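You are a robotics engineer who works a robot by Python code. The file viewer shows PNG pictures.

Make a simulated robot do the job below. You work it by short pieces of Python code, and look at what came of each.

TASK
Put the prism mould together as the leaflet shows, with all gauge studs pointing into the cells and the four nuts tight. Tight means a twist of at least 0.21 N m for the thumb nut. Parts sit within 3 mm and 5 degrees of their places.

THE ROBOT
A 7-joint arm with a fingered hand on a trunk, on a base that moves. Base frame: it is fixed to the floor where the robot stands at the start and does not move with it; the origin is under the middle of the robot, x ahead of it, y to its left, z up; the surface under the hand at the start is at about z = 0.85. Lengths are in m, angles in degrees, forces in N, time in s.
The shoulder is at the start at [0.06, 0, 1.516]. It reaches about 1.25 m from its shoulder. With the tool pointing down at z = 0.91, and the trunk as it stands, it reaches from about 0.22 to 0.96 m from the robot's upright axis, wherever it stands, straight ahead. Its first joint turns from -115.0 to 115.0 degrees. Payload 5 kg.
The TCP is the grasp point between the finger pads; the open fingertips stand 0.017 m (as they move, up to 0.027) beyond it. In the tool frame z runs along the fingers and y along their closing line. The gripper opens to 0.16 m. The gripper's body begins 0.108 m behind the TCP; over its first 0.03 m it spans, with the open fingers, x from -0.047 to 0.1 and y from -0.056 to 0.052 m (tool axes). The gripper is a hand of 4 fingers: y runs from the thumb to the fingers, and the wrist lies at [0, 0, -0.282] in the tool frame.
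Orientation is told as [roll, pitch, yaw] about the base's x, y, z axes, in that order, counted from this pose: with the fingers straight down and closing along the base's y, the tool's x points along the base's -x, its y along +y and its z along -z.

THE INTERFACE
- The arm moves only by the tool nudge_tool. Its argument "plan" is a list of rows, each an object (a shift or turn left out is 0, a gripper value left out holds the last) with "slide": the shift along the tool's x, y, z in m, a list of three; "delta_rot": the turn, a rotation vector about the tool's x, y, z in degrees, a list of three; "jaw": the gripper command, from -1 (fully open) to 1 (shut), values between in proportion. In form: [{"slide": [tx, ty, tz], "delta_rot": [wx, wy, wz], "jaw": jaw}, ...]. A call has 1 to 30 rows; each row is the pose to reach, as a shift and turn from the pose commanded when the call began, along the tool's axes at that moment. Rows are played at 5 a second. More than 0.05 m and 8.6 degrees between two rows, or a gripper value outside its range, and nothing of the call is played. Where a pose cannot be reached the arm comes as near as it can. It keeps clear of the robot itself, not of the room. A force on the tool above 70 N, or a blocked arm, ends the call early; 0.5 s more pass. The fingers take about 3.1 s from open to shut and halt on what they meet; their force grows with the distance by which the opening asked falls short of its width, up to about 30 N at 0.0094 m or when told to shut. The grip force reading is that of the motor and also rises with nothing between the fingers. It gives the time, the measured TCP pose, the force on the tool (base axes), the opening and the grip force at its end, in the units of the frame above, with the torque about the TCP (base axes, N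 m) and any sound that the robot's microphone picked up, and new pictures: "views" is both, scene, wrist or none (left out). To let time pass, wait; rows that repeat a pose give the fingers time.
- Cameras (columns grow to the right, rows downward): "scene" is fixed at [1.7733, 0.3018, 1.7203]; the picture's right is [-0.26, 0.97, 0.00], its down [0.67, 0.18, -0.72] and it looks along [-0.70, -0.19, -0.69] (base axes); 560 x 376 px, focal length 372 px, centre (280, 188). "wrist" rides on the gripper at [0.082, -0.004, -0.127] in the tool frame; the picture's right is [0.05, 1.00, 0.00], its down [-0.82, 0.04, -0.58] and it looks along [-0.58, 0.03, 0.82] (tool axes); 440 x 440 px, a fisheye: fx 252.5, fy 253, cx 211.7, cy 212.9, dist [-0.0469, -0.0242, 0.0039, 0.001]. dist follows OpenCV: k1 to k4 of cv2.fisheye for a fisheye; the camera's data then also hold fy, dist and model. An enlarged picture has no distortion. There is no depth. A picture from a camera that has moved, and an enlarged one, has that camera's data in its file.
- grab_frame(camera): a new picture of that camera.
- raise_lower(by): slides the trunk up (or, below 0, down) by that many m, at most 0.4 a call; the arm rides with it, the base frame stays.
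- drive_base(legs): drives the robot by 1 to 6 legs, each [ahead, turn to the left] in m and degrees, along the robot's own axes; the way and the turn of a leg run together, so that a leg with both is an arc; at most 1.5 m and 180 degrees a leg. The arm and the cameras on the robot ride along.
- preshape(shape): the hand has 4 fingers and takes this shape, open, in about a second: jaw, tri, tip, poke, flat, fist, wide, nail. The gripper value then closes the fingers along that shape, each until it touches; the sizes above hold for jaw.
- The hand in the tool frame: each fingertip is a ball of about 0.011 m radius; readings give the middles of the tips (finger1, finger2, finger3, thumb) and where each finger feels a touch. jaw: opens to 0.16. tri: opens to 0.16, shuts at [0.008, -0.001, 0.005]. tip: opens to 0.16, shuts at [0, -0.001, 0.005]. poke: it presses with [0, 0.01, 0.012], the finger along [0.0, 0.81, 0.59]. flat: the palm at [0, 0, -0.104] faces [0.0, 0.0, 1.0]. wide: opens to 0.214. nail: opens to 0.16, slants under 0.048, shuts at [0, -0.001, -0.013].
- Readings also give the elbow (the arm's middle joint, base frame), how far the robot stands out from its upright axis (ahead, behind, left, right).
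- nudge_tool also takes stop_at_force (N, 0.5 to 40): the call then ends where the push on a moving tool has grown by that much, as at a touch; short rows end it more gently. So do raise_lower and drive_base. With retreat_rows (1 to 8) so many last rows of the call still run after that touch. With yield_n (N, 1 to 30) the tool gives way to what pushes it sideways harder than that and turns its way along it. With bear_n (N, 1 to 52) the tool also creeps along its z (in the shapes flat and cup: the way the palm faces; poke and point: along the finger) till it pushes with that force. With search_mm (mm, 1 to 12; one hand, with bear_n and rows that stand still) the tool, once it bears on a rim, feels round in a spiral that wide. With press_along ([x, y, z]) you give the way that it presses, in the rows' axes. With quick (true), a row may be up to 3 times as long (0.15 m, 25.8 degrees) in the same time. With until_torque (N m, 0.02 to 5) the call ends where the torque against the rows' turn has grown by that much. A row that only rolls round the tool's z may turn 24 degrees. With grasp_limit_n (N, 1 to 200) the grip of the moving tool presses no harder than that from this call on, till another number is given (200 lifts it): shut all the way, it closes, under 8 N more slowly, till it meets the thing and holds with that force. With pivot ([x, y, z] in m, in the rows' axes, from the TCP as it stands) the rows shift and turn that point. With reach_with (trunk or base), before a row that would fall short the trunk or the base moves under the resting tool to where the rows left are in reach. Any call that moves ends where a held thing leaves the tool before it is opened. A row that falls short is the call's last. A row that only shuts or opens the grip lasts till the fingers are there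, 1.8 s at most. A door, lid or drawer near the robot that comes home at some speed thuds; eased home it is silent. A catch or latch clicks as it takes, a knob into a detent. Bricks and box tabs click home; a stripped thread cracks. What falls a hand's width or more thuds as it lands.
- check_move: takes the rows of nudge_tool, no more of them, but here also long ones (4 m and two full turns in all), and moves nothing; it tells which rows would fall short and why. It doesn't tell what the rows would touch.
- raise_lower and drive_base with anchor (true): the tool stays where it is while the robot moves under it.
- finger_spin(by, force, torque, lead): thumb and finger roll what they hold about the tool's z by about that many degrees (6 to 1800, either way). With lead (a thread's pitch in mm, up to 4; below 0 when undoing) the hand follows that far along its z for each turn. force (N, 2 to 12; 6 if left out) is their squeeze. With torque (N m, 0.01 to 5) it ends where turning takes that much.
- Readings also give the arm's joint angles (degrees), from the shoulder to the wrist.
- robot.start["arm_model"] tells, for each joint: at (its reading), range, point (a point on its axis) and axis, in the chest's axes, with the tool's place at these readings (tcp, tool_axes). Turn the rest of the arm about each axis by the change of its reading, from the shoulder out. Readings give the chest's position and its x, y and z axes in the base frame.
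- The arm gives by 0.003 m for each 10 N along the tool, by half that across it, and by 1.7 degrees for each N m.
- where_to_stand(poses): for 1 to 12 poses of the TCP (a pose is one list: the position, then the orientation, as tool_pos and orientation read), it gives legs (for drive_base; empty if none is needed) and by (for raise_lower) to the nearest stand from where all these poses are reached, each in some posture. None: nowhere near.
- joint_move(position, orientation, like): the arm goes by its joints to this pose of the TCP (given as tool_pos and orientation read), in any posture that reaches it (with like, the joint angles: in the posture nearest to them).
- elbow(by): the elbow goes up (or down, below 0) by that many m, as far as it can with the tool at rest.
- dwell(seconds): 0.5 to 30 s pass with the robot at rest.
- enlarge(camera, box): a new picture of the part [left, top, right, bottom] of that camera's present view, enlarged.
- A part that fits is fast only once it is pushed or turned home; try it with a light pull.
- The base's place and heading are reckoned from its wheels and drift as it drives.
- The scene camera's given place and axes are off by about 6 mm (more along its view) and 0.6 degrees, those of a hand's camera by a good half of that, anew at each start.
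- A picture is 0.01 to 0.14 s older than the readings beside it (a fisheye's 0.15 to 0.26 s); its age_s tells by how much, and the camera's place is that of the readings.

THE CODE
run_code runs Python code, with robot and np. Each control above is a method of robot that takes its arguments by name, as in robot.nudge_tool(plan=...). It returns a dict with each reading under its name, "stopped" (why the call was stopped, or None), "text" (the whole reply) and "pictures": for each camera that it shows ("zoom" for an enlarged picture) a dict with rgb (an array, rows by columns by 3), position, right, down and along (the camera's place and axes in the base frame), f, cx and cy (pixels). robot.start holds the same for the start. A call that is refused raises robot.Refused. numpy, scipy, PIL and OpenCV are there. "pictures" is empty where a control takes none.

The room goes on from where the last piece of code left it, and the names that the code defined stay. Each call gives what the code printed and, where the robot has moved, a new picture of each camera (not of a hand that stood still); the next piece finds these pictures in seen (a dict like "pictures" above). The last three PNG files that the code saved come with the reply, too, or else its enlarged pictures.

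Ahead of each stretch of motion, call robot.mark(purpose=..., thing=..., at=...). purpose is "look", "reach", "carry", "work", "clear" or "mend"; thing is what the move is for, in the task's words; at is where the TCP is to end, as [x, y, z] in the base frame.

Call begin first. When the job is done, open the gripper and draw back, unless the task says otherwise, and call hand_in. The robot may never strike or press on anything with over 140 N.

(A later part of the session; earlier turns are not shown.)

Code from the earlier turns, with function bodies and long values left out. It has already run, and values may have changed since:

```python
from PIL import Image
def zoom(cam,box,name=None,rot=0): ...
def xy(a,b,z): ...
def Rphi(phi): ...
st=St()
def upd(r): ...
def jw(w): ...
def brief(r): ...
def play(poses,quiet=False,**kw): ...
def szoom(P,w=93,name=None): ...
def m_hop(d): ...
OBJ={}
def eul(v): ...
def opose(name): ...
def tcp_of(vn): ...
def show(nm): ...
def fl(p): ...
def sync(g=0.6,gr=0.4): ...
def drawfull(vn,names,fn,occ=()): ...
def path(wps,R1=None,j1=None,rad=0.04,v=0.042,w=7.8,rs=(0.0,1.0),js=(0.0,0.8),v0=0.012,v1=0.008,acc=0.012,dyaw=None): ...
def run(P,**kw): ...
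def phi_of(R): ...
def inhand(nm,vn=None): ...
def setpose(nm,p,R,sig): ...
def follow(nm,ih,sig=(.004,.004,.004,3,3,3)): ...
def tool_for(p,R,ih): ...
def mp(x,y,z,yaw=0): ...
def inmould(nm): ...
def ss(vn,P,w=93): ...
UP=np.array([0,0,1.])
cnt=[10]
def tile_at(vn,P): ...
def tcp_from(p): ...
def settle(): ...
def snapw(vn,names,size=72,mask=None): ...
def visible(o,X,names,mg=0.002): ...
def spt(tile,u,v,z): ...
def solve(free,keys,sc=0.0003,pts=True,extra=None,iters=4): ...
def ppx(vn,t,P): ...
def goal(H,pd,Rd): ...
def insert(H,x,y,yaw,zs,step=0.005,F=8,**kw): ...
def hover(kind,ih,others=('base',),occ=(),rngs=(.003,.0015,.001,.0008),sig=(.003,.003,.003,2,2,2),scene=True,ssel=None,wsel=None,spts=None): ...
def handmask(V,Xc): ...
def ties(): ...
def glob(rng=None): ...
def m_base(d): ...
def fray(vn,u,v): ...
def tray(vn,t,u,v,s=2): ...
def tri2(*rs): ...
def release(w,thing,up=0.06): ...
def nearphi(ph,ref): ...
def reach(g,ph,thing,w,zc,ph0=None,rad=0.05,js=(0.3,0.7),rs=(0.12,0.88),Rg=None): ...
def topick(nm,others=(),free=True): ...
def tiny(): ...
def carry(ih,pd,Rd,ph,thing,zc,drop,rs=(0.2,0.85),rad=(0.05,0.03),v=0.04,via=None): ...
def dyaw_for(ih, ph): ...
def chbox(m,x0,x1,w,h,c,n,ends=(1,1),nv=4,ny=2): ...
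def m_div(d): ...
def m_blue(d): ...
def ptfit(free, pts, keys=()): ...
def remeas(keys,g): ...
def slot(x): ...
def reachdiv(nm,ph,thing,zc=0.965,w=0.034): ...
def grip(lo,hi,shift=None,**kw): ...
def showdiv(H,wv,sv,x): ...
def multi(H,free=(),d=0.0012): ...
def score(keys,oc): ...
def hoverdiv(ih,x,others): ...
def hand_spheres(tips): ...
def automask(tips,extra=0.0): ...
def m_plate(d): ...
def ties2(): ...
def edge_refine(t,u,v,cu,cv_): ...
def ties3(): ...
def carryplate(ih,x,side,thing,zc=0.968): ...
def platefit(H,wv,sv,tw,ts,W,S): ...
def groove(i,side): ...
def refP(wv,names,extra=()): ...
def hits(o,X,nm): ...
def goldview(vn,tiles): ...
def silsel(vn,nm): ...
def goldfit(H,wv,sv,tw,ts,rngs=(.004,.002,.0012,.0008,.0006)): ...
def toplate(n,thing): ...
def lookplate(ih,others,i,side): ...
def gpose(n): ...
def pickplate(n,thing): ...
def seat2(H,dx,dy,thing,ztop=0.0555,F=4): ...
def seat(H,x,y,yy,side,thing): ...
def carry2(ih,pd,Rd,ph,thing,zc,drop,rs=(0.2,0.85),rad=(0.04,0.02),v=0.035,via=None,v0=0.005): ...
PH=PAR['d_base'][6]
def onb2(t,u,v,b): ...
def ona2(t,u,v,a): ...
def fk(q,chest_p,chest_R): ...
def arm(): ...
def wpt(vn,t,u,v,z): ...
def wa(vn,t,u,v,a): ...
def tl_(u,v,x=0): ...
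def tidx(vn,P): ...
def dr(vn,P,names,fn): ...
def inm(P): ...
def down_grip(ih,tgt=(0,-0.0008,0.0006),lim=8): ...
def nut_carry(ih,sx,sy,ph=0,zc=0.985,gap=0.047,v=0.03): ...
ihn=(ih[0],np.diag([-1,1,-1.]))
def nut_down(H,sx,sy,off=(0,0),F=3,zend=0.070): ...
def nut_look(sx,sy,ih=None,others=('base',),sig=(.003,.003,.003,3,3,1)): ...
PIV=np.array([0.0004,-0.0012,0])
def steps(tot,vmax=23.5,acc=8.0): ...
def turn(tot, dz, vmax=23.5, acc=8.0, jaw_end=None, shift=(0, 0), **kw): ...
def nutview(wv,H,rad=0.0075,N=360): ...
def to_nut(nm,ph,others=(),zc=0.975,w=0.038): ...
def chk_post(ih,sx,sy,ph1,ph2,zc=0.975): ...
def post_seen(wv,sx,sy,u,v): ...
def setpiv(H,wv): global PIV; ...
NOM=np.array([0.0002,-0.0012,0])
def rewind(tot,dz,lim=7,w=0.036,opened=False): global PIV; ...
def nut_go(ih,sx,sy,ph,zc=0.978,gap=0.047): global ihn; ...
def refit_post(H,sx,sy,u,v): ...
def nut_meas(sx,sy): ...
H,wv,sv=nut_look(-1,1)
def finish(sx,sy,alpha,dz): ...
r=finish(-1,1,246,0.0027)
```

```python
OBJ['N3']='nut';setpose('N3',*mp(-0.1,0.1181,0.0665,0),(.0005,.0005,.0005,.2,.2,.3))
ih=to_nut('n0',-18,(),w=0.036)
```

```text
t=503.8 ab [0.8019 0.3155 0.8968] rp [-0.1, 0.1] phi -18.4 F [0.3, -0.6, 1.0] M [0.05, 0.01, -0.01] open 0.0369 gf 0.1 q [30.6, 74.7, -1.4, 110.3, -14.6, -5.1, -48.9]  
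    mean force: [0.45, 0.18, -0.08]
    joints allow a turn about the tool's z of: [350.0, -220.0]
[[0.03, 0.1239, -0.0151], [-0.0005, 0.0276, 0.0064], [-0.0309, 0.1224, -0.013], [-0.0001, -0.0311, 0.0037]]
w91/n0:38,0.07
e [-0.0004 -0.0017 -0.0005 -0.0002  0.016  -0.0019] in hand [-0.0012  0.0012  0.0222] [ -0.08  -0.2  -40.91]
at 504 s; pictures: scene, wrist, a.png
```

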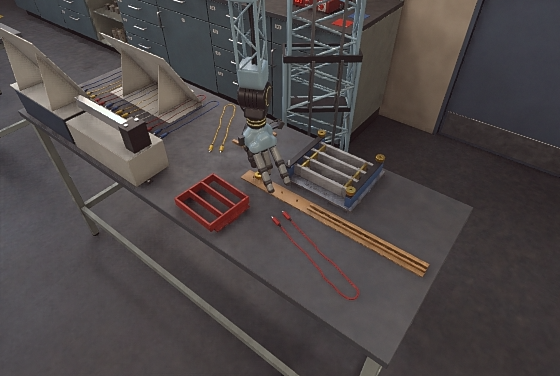

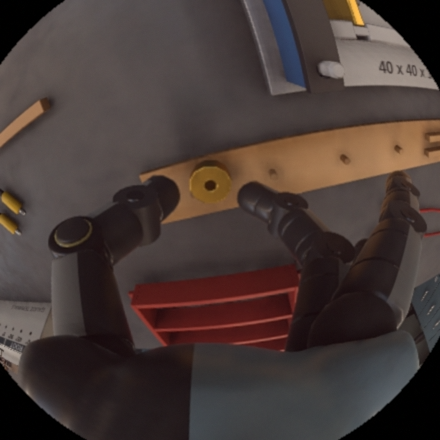

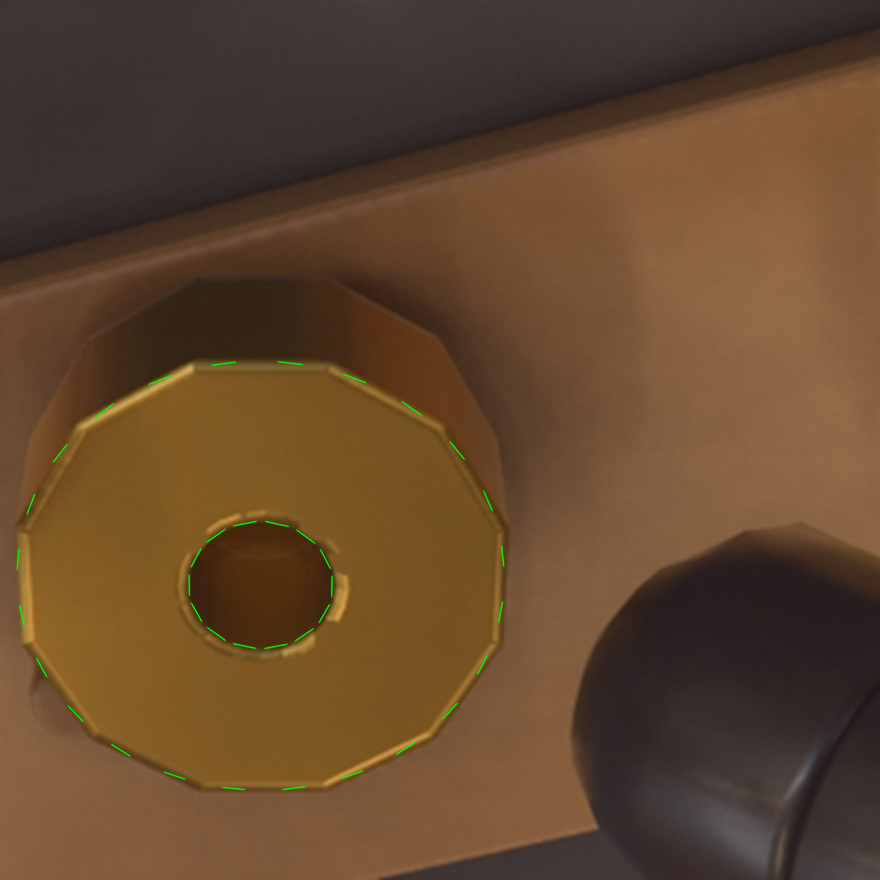

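```python
r=down_grip(ih,tgt=(0.0007,-0.0002,0.0003))
ih=topick('n0');tiny()
chk_post(ih,1,-1,20,-250)
assert 0.022<r['opening']<0.03
H,wv,sv=nut_go(ih,1,-1,20)
```

```text
t=506.3 ab [0.8029 0.3165 0.8772] rp [-0.1, 0.1] phi -18.4 F [0.5, -0.8, 0.3] M [0.0, 0.0, 0.0] open 0.0254 gf 8.1 q [30.5, 77.2, -1.4, 108.0, -14.6, -5.3, -48.7]  
    touch: [-, [0.0014, 0.0132, 0.0054], -, [-0.001, -0.0135, 0.0036]]
    joints allow a turn about the tool's z of: [350.0, -220.0]
[[0.0307, 0.1121, -0.005], [-0.0001, 0.0225, 0.0059], [-0.0296, 0.1111, -0.0029], [0.0002, -0.0247, 0.0039]]
w92/n0:31,0.08
e [-0.0004 -0.0011 -0.0007  0.0038  0.0088  0.0006] in hand [0.0009 0.0002 0.0004] [ -0.02  -0.08 -40.93]
20 -250 every row is in reach

t=509.0 ab [0.7351 0.393  0.9756] rp [-0.1, 0.1] phi 19.7 F [-0.5, -0.2, -0.9] M [-0.05, 0.0, 0.01] open 0.0252 gf 8.1 q [16.6, 66.0, -4.4, 122.8, -24.1, -9.6, -65.1]  
    mean force: [0.06, -0.04, -0.51]
    touch: [-, [0.0012, 0.0138, 0.0057], -, [-0.0002, -0.0139, 0.0045]]
    joints allow a turn about the tool's z of: [360.0, -190.0]
[[0.0297, 0.0947, 0.0054], [-0.0001, 0.0225, 0.0059], [-0.0295, 0.0952, 0.0041], [0.0002, -0.0247, 0.0039]]
w93/H93:31,0.09 w93/base:55,0.22 s93/H93:28,0.15
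H93 mould [ 0.101  -0.1186  0.1097] [-0.23 -0.7  19.56] hand [0.0007 0.0005 0.0007] e [-0.0002 -0.0002  0.0004  0.018   0.0891  0.0538]
at 509 s; pictures: scene, wrist, a.png, b.png, c.png
```

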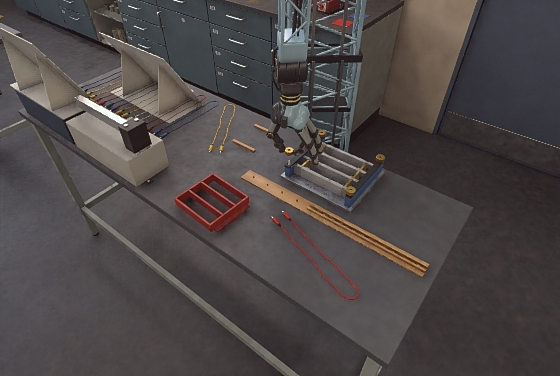

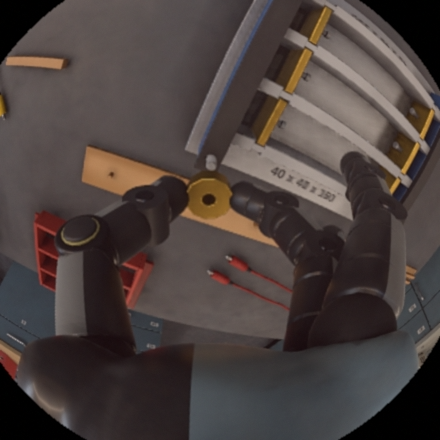

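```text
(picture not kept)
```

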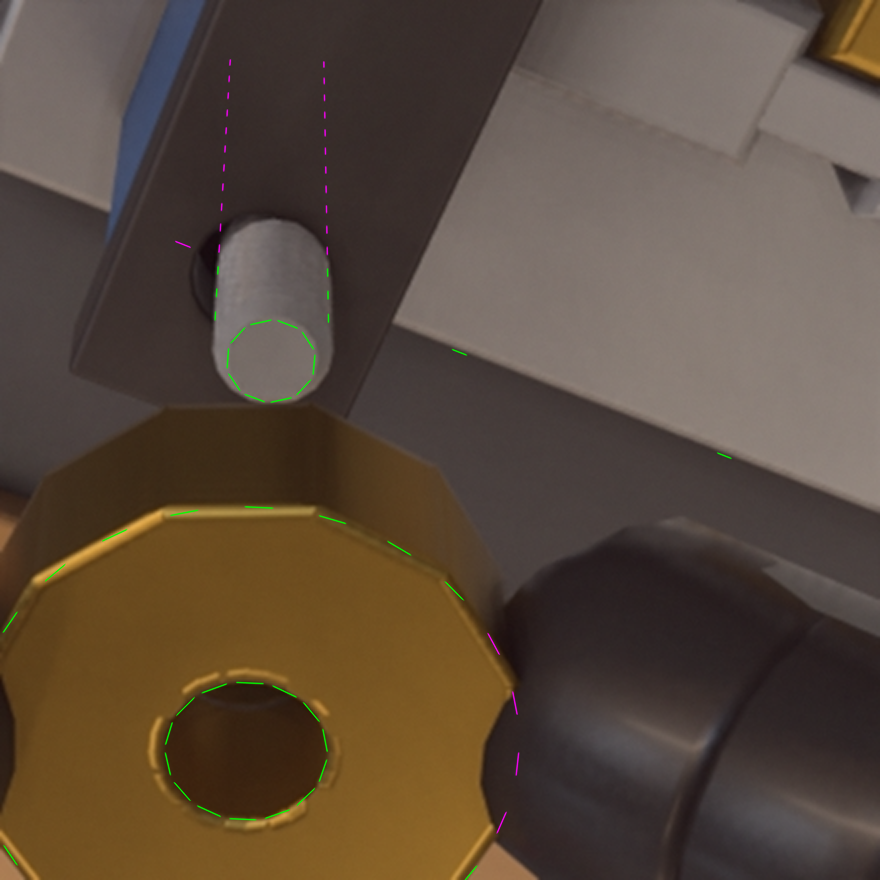

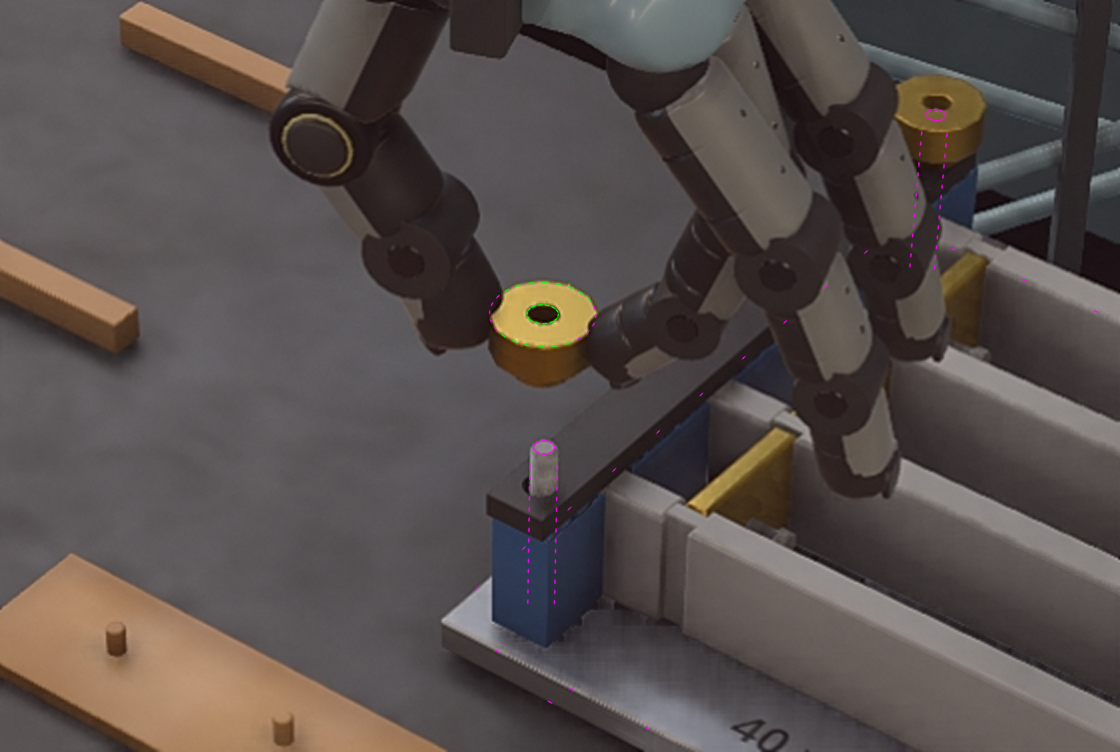

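```python
r=nut_down(H,1,-1,(0.0,0.0001),zend=0.068)
H,wv,sv=nut_look(1,-1);print(setpiv(H,wv))
z_=inmould(H)[0]
if r['stopped'] and z_[2]<0.074 and abs(z_[0]-0.1)<0.002 and abs(z_[1]+0.1181)<0.002:
    robot.mark(purpose='work',thing='thumb nut',at=fl(st.p-UP*0.003))
    r=turn(260,0.0009,until_torque=0.09);H,wv,sv=nut_meas(1,-1)
    if not r['stopped']:
        r=rewind(399.9,0.0003)
        r=turn(399.9,0.0014,until_torque=0.09)
    H,wv,sv=nut_look(1,-1);print(setpiv(H,wv))
```

```text
t=512.5 ab [0.7332 0.3935 0.9356] rp [-0.1, 0.1] phi 19.7 F [0.6, 0.0, -0.5] M [0.02, -0.03, 0.0] open 0.0249 gf 7.8 q [15.8, 70.6, -4.9, 119.8, -23.8, -11.3, -64.6] STOP stopped in row 9: the force on the tool changed by as much as was asked; the commanded pose now lies on the row's line, as far along as the tool got
    touch: [-, [0.0005, 0.0128, 0.0056], -, [-0.0011, -0.0136, 0.0035]]
    joints allow a turn about the tool's z of: [360.0, -190.0]
    stopped in row 9: the force on the tool changed by as much as was asked; the commanded pose now lies on the row's line, as far along as the tool got
nut top now at 0.07284362254437005
w94/H94:31,0.12 w94/base:34,0.08 s94/H94:28,0.11
H94 mould [ 0.1    -0.1184  0.0721] [ 0.25 -0.76 19.66] hand [0.0003 0.0003 0.001 ] e [ 0.0001  0.0011  0.0001  0.0839 -0.0081 -0.0741]
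[0.0003 0.0003 0.001 ]
t=515.7 ab [0.7339 0.3926 0.9355] rp [0.1, -0.1] phi 119.9 F [-1.1, 1.7, -0.1] M [-0.01, 0.02, 0.03] open 0.0244 gf 7.6 q [59.0, 83.1, 36.1, 119.6, 63.6, -40.9, 78.6]  
    touch: [-, [0.0006, 0.0144, 0.0071], -, [0.0002, -0.014, 0.0049]]
    joints allow a turn about the tool's z of: [110.0, -360.0]
   phi -240.1 tips [-0.0001, 0.0225, 0.0059] [0.0002, -0.0247, 0.0039]
w95/H95:31,0.13 w95/base:32,0.23 s95/H95:0,-1.00
H95 mould [ 0.1003 -0.1199  0.0716] [ -0.14   0.31 119.92] hand [0.0009 0.0005 0.0004] e [-0.     -0.0002  0.0001  0.0874  0.0113  0.0168]
t=522.9 ab [0.7331 0.3912 0.9343] rp [0.1, -0.2] phi 159.8 F [0.6, 1.4, 0.1] M [-0.01, 0.0, 0.04] open 0.0234 gf 6.9 q [-12.8, 80.9, -32.3, 119.4, -63.1, -36.4, -145.7]  
    touch: [-, [-0.001, 0.0134, 0.0056], -, [0.0008, -0.0157, 0.0042]]
    joints allow a turn about the tool's z of: [360.0, -40.0]
   phi 159.8 tips [-0.0004, 0.0218, 0.0064] [-0.0002, -0.0258, 0.0041]
t=527.2 ab [0.7334 0.3918 0.9342] rp [0.1, 0.0] phi 119.2 F [-0.8, 1.4, 1.4] M [0.01, -0.01, -0.01] open 0.0222 gf 7.4 q [59.2, 84.2, 36.1, 119.1, 62.9, -41.4, 79.1]  
    touch: [-, [-0.0011, 0.0128, 0.0072], -, [0.001, -0.0149, 0.004]]
    joints allow a turn about the tool's z of: [110.0, -360.0]
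   phi -240.8 tips [0.0, 0.0207, 0.0074] [0.0002, -0.0249, 0.0029]
w96/H96:31,0.18 w96/base:38,0.31 s96/H96:0,-1.00
H96 mould [ 0.0999 -0.1191  0.0702] [ -0.63   0.48 119.4 ] hand [ 0.0011 -0.0006 -0.0006] e [ 0.0003 -0.0002 -0.0001 -0.0676 -0.0714  0.0269]
[ 0.0011 -0.0006 -0.0006]
at 527 s; pictures: scene, wrist, b.png, c.png
```

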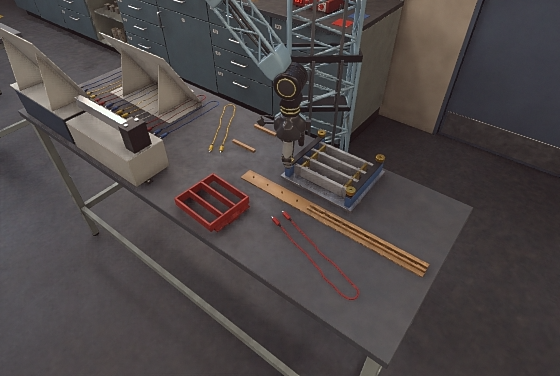

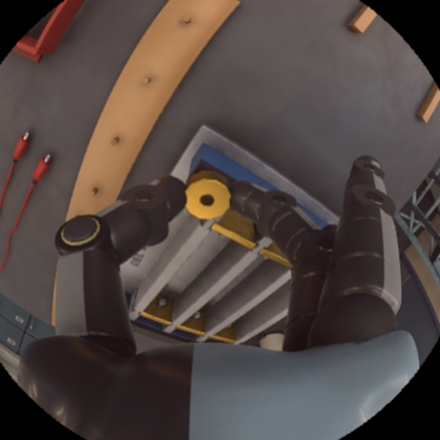

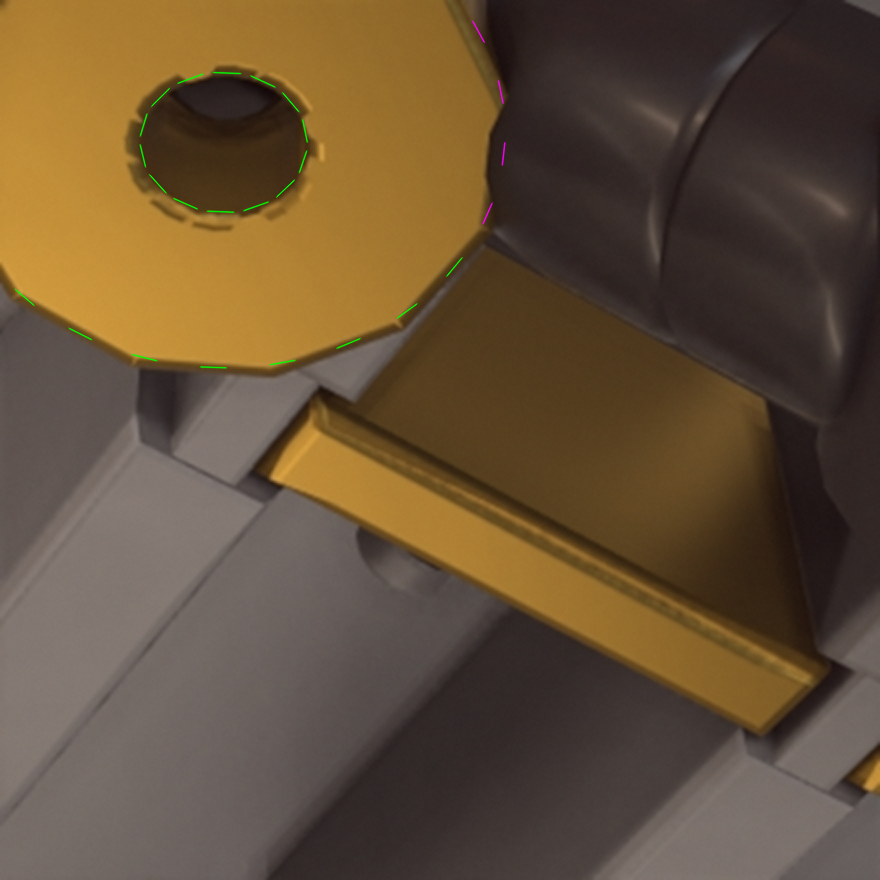

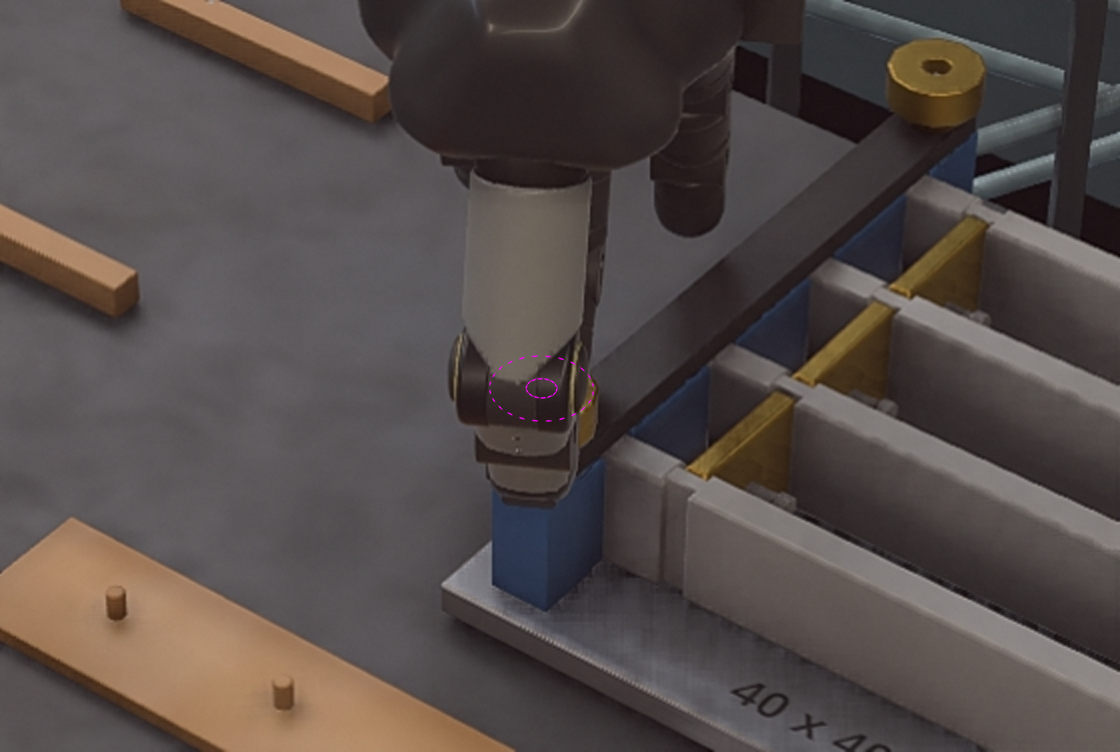

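```python
r=rewind(399.9,-0.0006)
r=turn(399.9,0.0013,until_torque=0.09);H,wv,sv=nut_meas(1,-1)
if not r['stopped']:
    r=rewind(399.9,-0.0010)
    r=turn(399.9,0.0012,until_torque=0.09)
H,wv,sv=nut_look(1,-1);print(setpiv(H,wv))
```

```text
t=534.2 ab [0.7356 0.3903 0.9334] rp [0.1, 0.2] phi 159.7 F [1.8, 0.5, -0.4] M [-0.01, -0.01, 0.02] open 0.0235 gf 7.0 q [-13.9, 82.2, -33.2, 119.0, -62.2, -37.6, -145.3]  
    touch: [-, [-0.0015, 0.0129, 0.0056], -, [0.0023, -0.0152, 0.0034]]
    joints allow a turn about the tool's z of: [360.0, -40.0]
   phi 159.7 tips [0.0002, 0.0209, 0.0057] [0.0005, -0.0269, 0.0039]
t=538.5 ab [0.7346 0.3916 0.9337] rp [0.2, 0.3] phi 119.6 F [-0.7, -0.1, -0.7] M [0.0, 0.01, 0.02] open 0.0236 gf 6.9 q [58.9, 85.1, 35.7, 118.1, 62.4, -41.3, 79.0]  
    touch: [-, [-0.0009, 0.0129, 0.007], -, [0.0011, -0.0149, 0.0042]]
    joints allow a turn about the tool's z of: [110.0, -360.0]
   phi -240.4 tips [0.0002, 0.0209, 0.0057] [0.0007, -0.0247, 0.0045]
w97/H97:32,0.19 w97/base:36,0.30 s97/H97:2,0.05
H97 mould [ 0.1008 -0.1181  0.0682] [  0.71  -0.66 119.61] hand [-0.0002  0.0001  0.0007] e [-0.0003 -0.0004 -0.0001 -0.0411  0.0123 -0.0147]
t=545.5 ab [0.7346 0.3916 0.9347] rp [0.0, 0.1] phi 159.6 F [0.6, 0.2, 0.3] M [0.01, 0.02, 0.01] open 0.0254 gf 6.6 q [-15.5, 84.0, -34.4, 118.3, -62.1, -39.5, -143.6]  
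    touch: [-, [-0.0022, 0.0137, 0.0063], -, [0.0022, -0.015, 0.0044]]
    joints allow a turn about the tool's z of: [360.0, -40.0]
   phi 159.6 tips [-0.0001, 0.0219, 0.0056] [0.0, -0.0255, 0.0043]
t=549.6 ab [0.7342 0.3914 0.9344] rp [0.1, 0.1] phi 119.4 F [-0.1, 1.0, 0.1] M [-0.01, 0.03, 0.08] open 0.0239 gf 7.2 q [58.6, 84.0, 35.7, 118.8, 62.9, -40.9, 79.4]  
    touch: [-, [-0.0022, 0.0145, 0.0058], -, [0.0018, -0.0149, 0.0042]]
    joints allow a turn about the tool's z of: [110.0, -360.0]
   phi -240.6 tips [-0.0001, 0.0219, 0.0056] [0.0, -0.0255, 0.0043]
w98/H98:31,0.18 w98/base:30,0.27 s98/H98:0,-1.00
H98 mould [ 0.1006 -0.1214  0.0685] [  0.53   0.15 119.41] hand [ 0.0015 -0.      0.0012] e [-0.0006 -0.      0.0002  0.0169  0.0461  0.0157]
[ 0.0015 -0.      0.0012]
at 550 s; pictures: scene, wrist, b.png, c.png
```

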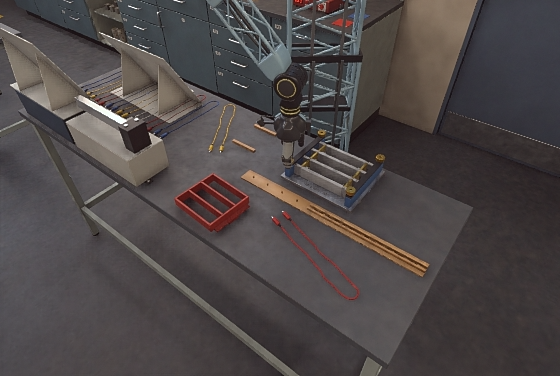

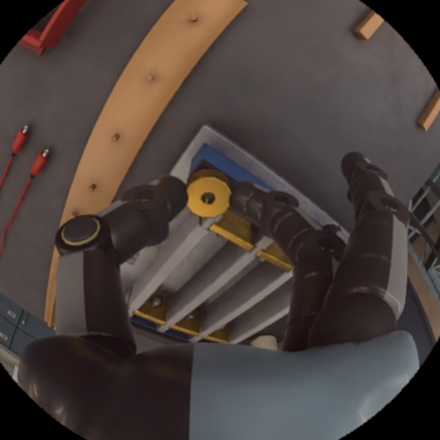

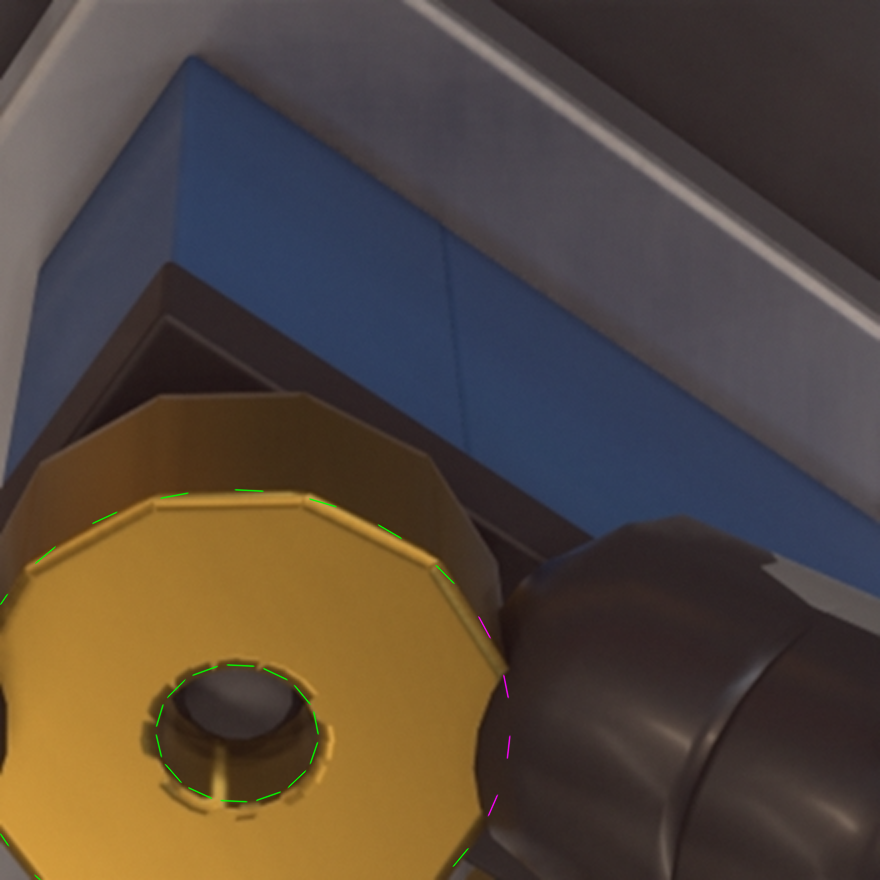

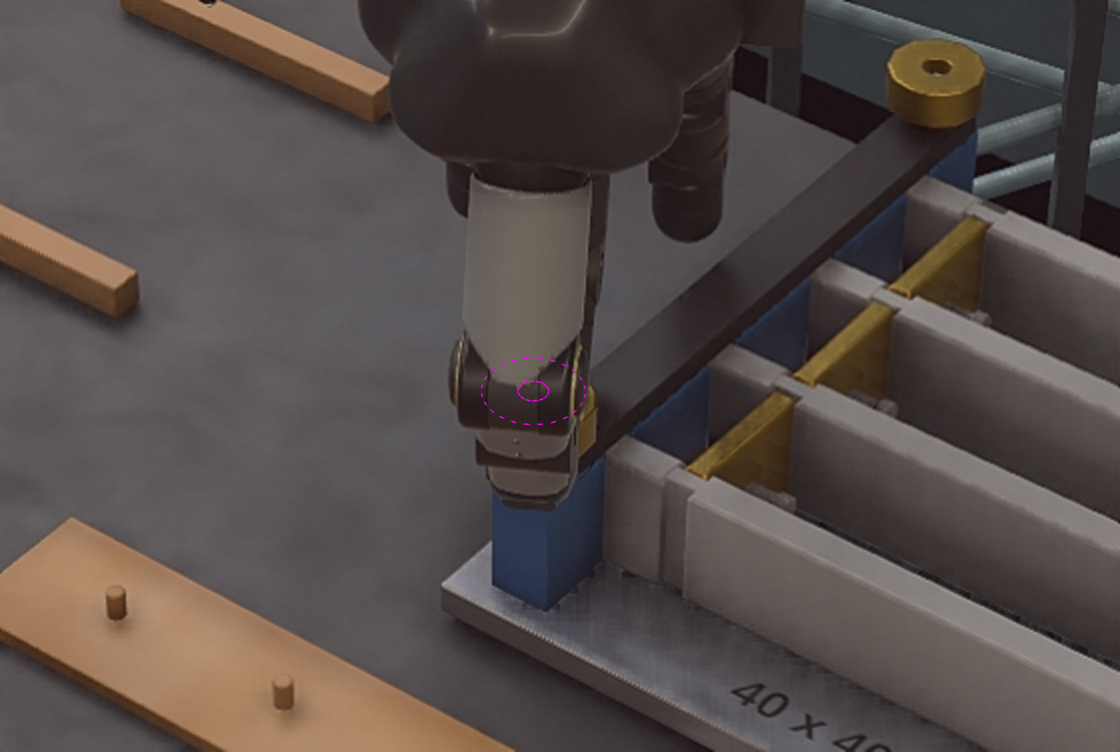

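```python
k0=cnt[0]
play([(st.cp,st.cR,jw(0.036))],quiet=True)
tot=-333;th=steps(tot);d=PIV-NOM;c_,s_=np.cos(np.radians(tot)),np.sin(np.radians(tot));sh=np.array([c_*d[0]-s_*d[1],s_*d[0]+c_*d[1]])
rows=[dict(slide=[float(sh[0]*min(1,2*a/tot)),float(sh[1]*min(1,2*a/tot)),float(-0.0003*min(1,4*a/tot)+0.0020*np.clip((a/tot-0.62)/0.3,0,1))],delta_rot=[0,0,float(a)]) for a in th]
rows.append(dict(rows[-1],jaw=1.0));st.jaw=1.0
r=robot.nudge_tool(plan=rows,pivot=[float(x) for x in PIV],grasp_limit_n=20);upd(r);brief(r);st.phi+=333;PIV=NOM.copy()
settle();st.cp=st.p.copy();st.cR=st.R.copy()
if r['gripper_force']<15: r=play([(st.cp,st.cR,1.0)]*2)
m0=r['moment'][2]
r=turn(130,0.0003,vmax=4.5,acc=4.5,until_torque=float(0.33-np.clip(0.6*m0,-0.05,0.05)))
H,wv,sv=nut_look(1,-1);print(setpiv(H,wv))
Image.fromarray(np.hstack([nutview('w%d'%k,'H%d'%k) for k in (k0,cnt[0])])).save('a.png')
```

```text
t=556.5 ab [0.7328 0.3925 0.9308] rp [-0.2, 0.3] phi 92.8 F [0.0, -0.2, 0.3] M [0.02, -0.01, -0.03] open 0.0219 gf 20.3 q [0.9, 75.5, -18.9, 118.6, -54.8, -22.3, -96.8]  
    touch: [-, [0.0001, 0.0125, 0.0057], -, [-0.0008, -0.015, 0.0031]]
    joints allow a turn about the tool's z of: [360.0, -110.0]
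t=564.2 ab [0.7346 0.3926 0.9303] rp [0.4, 0.1] phi -20.6 F [-1.1, 0.1, 0.6] M [0.02, 0.01, 0.22] open 0.0219 gf 19.5 q [19.5, 72.2, -1.6, 118.4, -9.6, -11.1, -40.9] STOP stopped in row 27: the torque grew by the amount asked; the commanded pose is now the measured one
    touch: [-, [-0.0012, 0.0134, 0.0061], -, [0.001, -0.0148, 0.0043]]
    joints allow a turn about the tool's z of: [330.0, -230.0]
    stopped in row 27: the torque grew by the amount asked; the commanded pose is now the measured one
   phi -20.6 tips [0.0, 0.0203, 0.0063] [-0.0002, -0.0241, 0.0041]
w99/H99:31,0.15 w99/base:51,0.18 s99/H99:4,0.17
H99 mould [ 0.1    -0.118   0.0665] [  0.69  -1.26 -20.53] hand [ 0.0017 -0.0004 -0.0007] e [ 0.0002 -0.0003 -0.0002 -0.0417 -0.0091 -0.0725]
[ 0.0017 -0.0004 -0.0007]
at 564 s; pictures: scene, wrist, b.png, c.png, a.png
```

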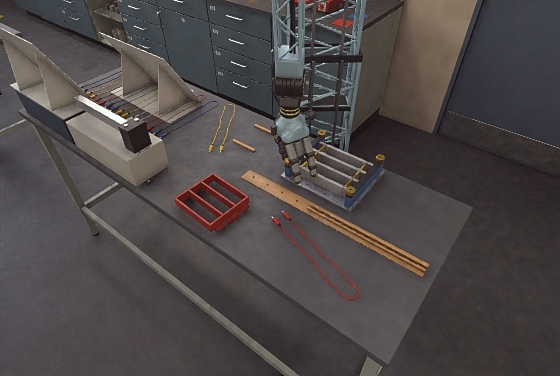

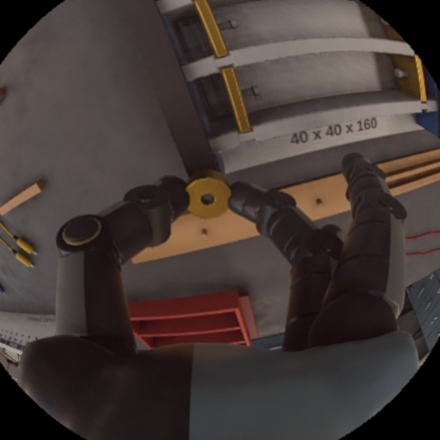

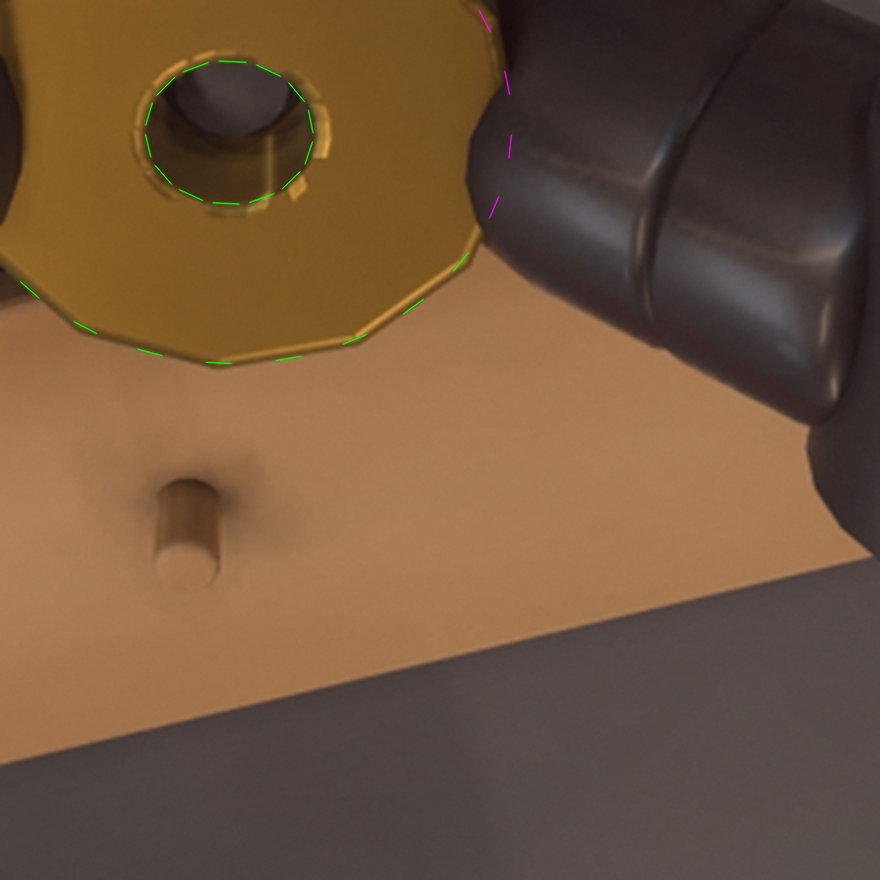

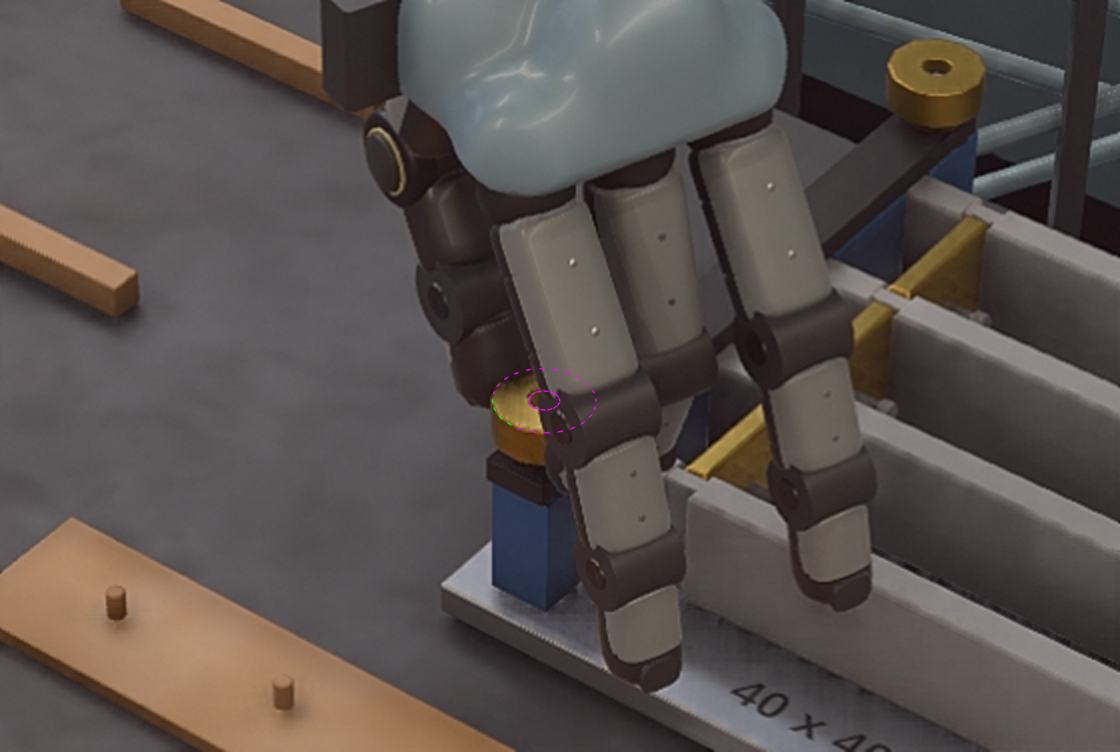

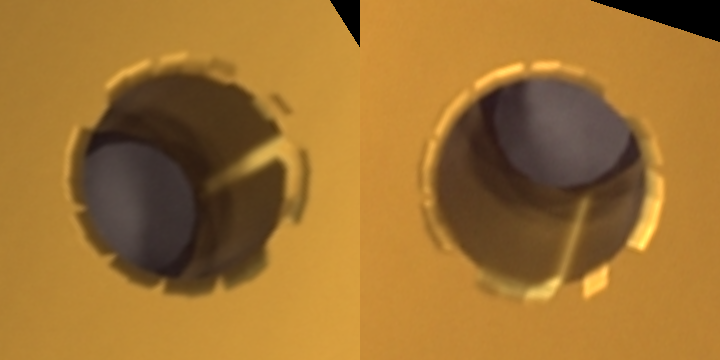

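```python
OBJ['N4']='nut';setpose('N4',*mp(0.1,-0.1181,0.0665,0),(.0005,.0005,.0005,.2,.2,.3))
show('hop')
ph_,Rh_=opose('hop')
szoom(ph_+Rh_@[0,0.085,-0.02],62,'a.png');szoom(ph_-UP*0.015,100,'b.png')
z=zoom('wrist',[200,270,290,360],'c.png')
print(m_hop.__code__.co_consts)
```

```text
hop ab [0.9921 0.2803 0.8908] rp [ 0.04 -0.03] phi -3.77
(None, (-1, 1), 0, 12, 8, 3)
at 564 s; pictures: a.png, b.png, c.png
```

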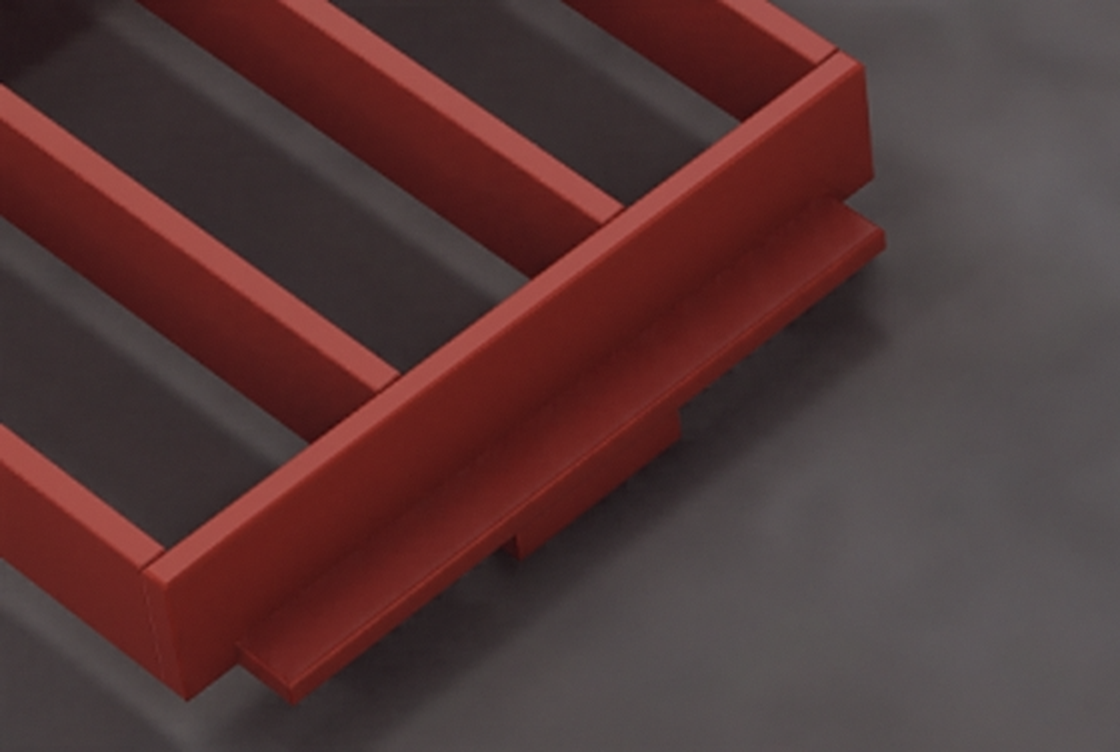

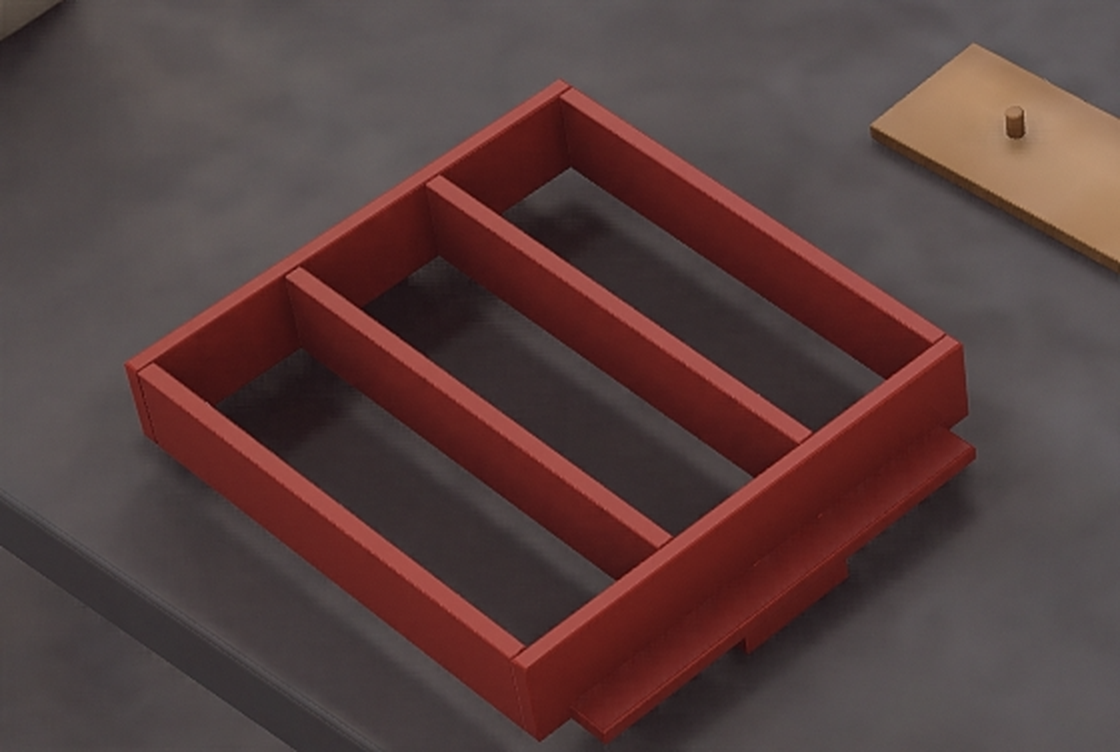

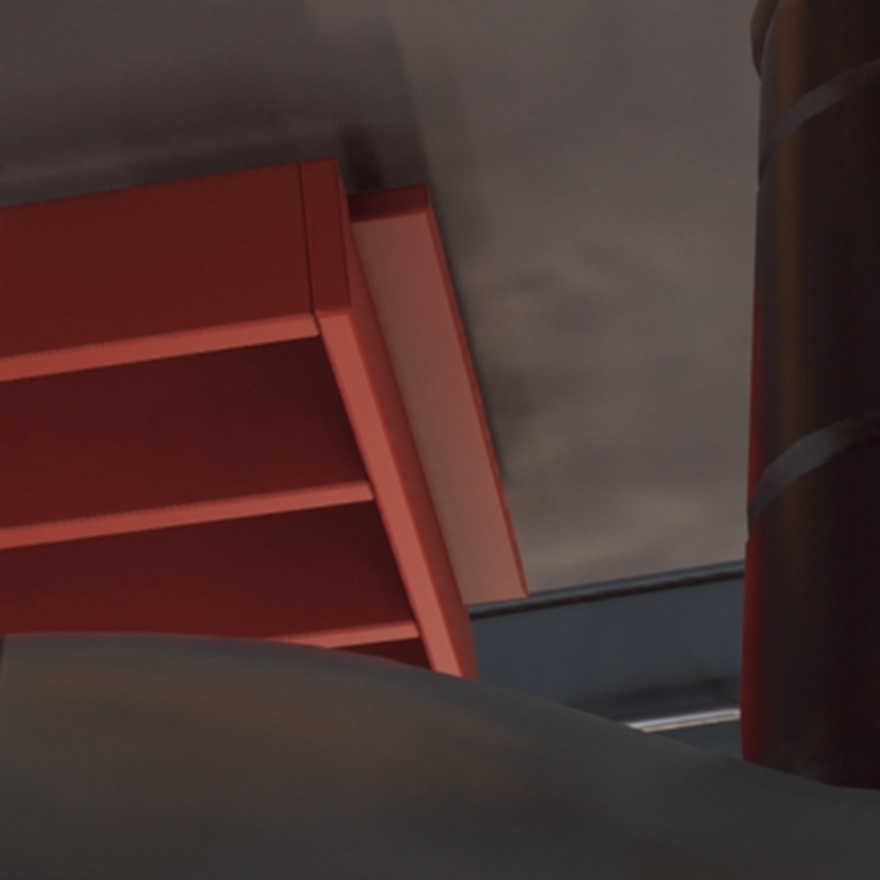

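```python
release(0.038,'thumb nut',up=0.04)
ph_,Rh_=opose('hop');phh=-93.8
Rg=Rphi(phh)@eul([-1.4,0,0])
robot.mark(purpose='reach',thing='hopper',at=fl(ph_-UP*0.008))
mid=xy(0.80,0.365,0.985)
r=run(path([np.r_[st.cp[:2],0.975],mid],Rphi(-45),rad=0.035,dyaw=-45-st.phi,rs=(0.2,1.0),v0=0.008,v1=0.014));st.phi=-45
r=robot.preshape(shape='jaw');upd(r);st.jaw=-1
g=ph_+UP*0.027
P=path([np.r_[g[:2],0.98],g],Rg,jw(0.068),rad=0.05,dyaw=phh+45,rs=(0,0.8),v=0.028,v0=0.012,v1=0.005,js=(0,0.4))
r=run(P+[P[-1]]*2,grasp_limit_n=22);st.phi=phh;settle();sync(0.5,0.3);print(r['fingertips'])
ih=topick('hop');drawfull(st.pk[0],['hop'],'a.png')
```

```text
t=567.2 ab [0.8018 0.3648 0.9856] rp [0.0, -0.1] phi -46.0 F [-0.1, 0.9, -0.2] M [0.0, -0.02, -0.03] open 0.0383 gf 0.1 q [26.3, 65.6, -0.1, 116.1, -0.7, -1.7, -30.5]  
    joints allow a turn about the tool's z of: [300.0, -240.0]
t=571.0 ab [0.9917 0.2762 0.9176] rp [1.5, -0.1] phi -94.6 F [0.0, -1.0, 0.1] M [-0.03, -0.01, -0.01] open 0.0677 gf 0.1 q [33.1, 77.8, -5.4, 85.2, 17.7, 16.4, -7.4]  
    mean force: [0.16, 0.05, -0.08]
    joints allow a turn about the tool's z of: [220.0, -230.0]
[[0.0299, 0.0437, 0.006], [-0.0002, 0.0444, 0.0061], [-0.0301, 0.0442, 0.0063], [0.0001, -0.046, 0.0042]]
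w100/hop:74,0.08
e [-0.0015 -0.0012 -0.0004  0.1708 -0.0501  0.0582] in hand [0.0051 0.0011 0.0274] [  1.12   1.19 -90.78]
at 571 s; pictures: scene, wrist, a.png
```

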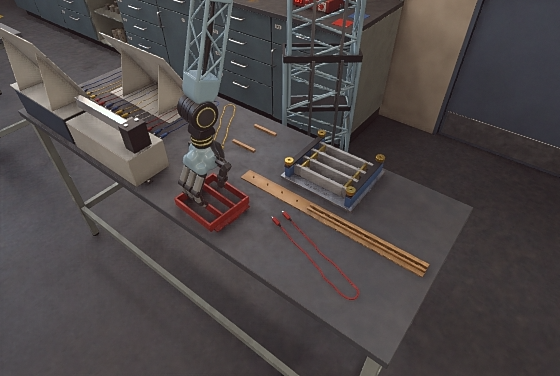

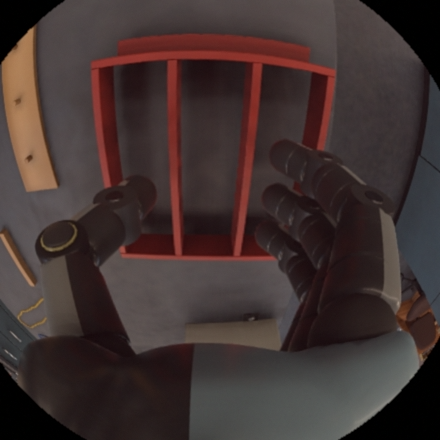

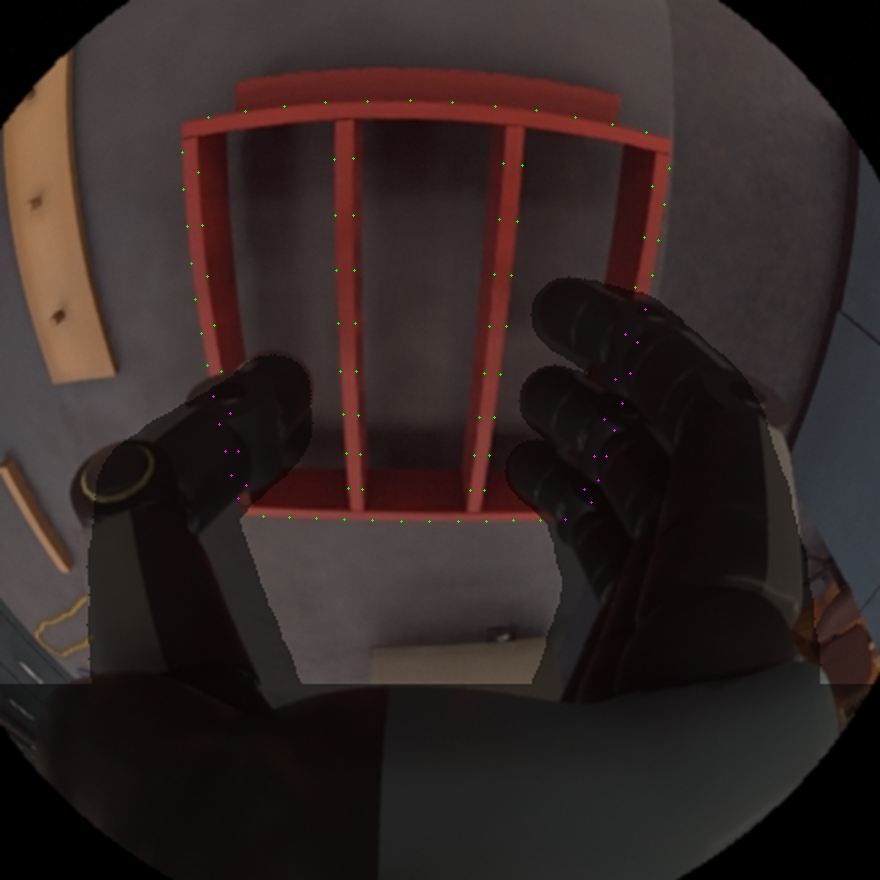

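```python
wv=st.pk[0];p,R=tcp_of(wv)
z1=zoom('wrist',[250,110,410,270],'a.png');z2=zoom('wrist',[20,130,180,290],'b.png')
z3=szoom(st.p+UP*0.005,80,'c.png')
for nm in ('a.png','b.png'):
    im=np.array(Image.open(nm));Image.fromarray(np.clip((im/255.)**0.6*330,0,255).astype(np.uint8)).save(nm)
def ztool(z,u,v,x):
    d=np.array(z['right'])*((u+.5)/2-z['cx'])/z['f']+np.array(z['down'])*((v+.5)/2-z['cy'])/z['f']+np.array(z['along'])
    o=st.R.T@(np.array(z['position'])-st.p);d=st.R.T@d;return (o+d*(x-o[0])/d[0]).round(4)
```

```text
at 571 s; pictures: c.png, a.png, b.png
```

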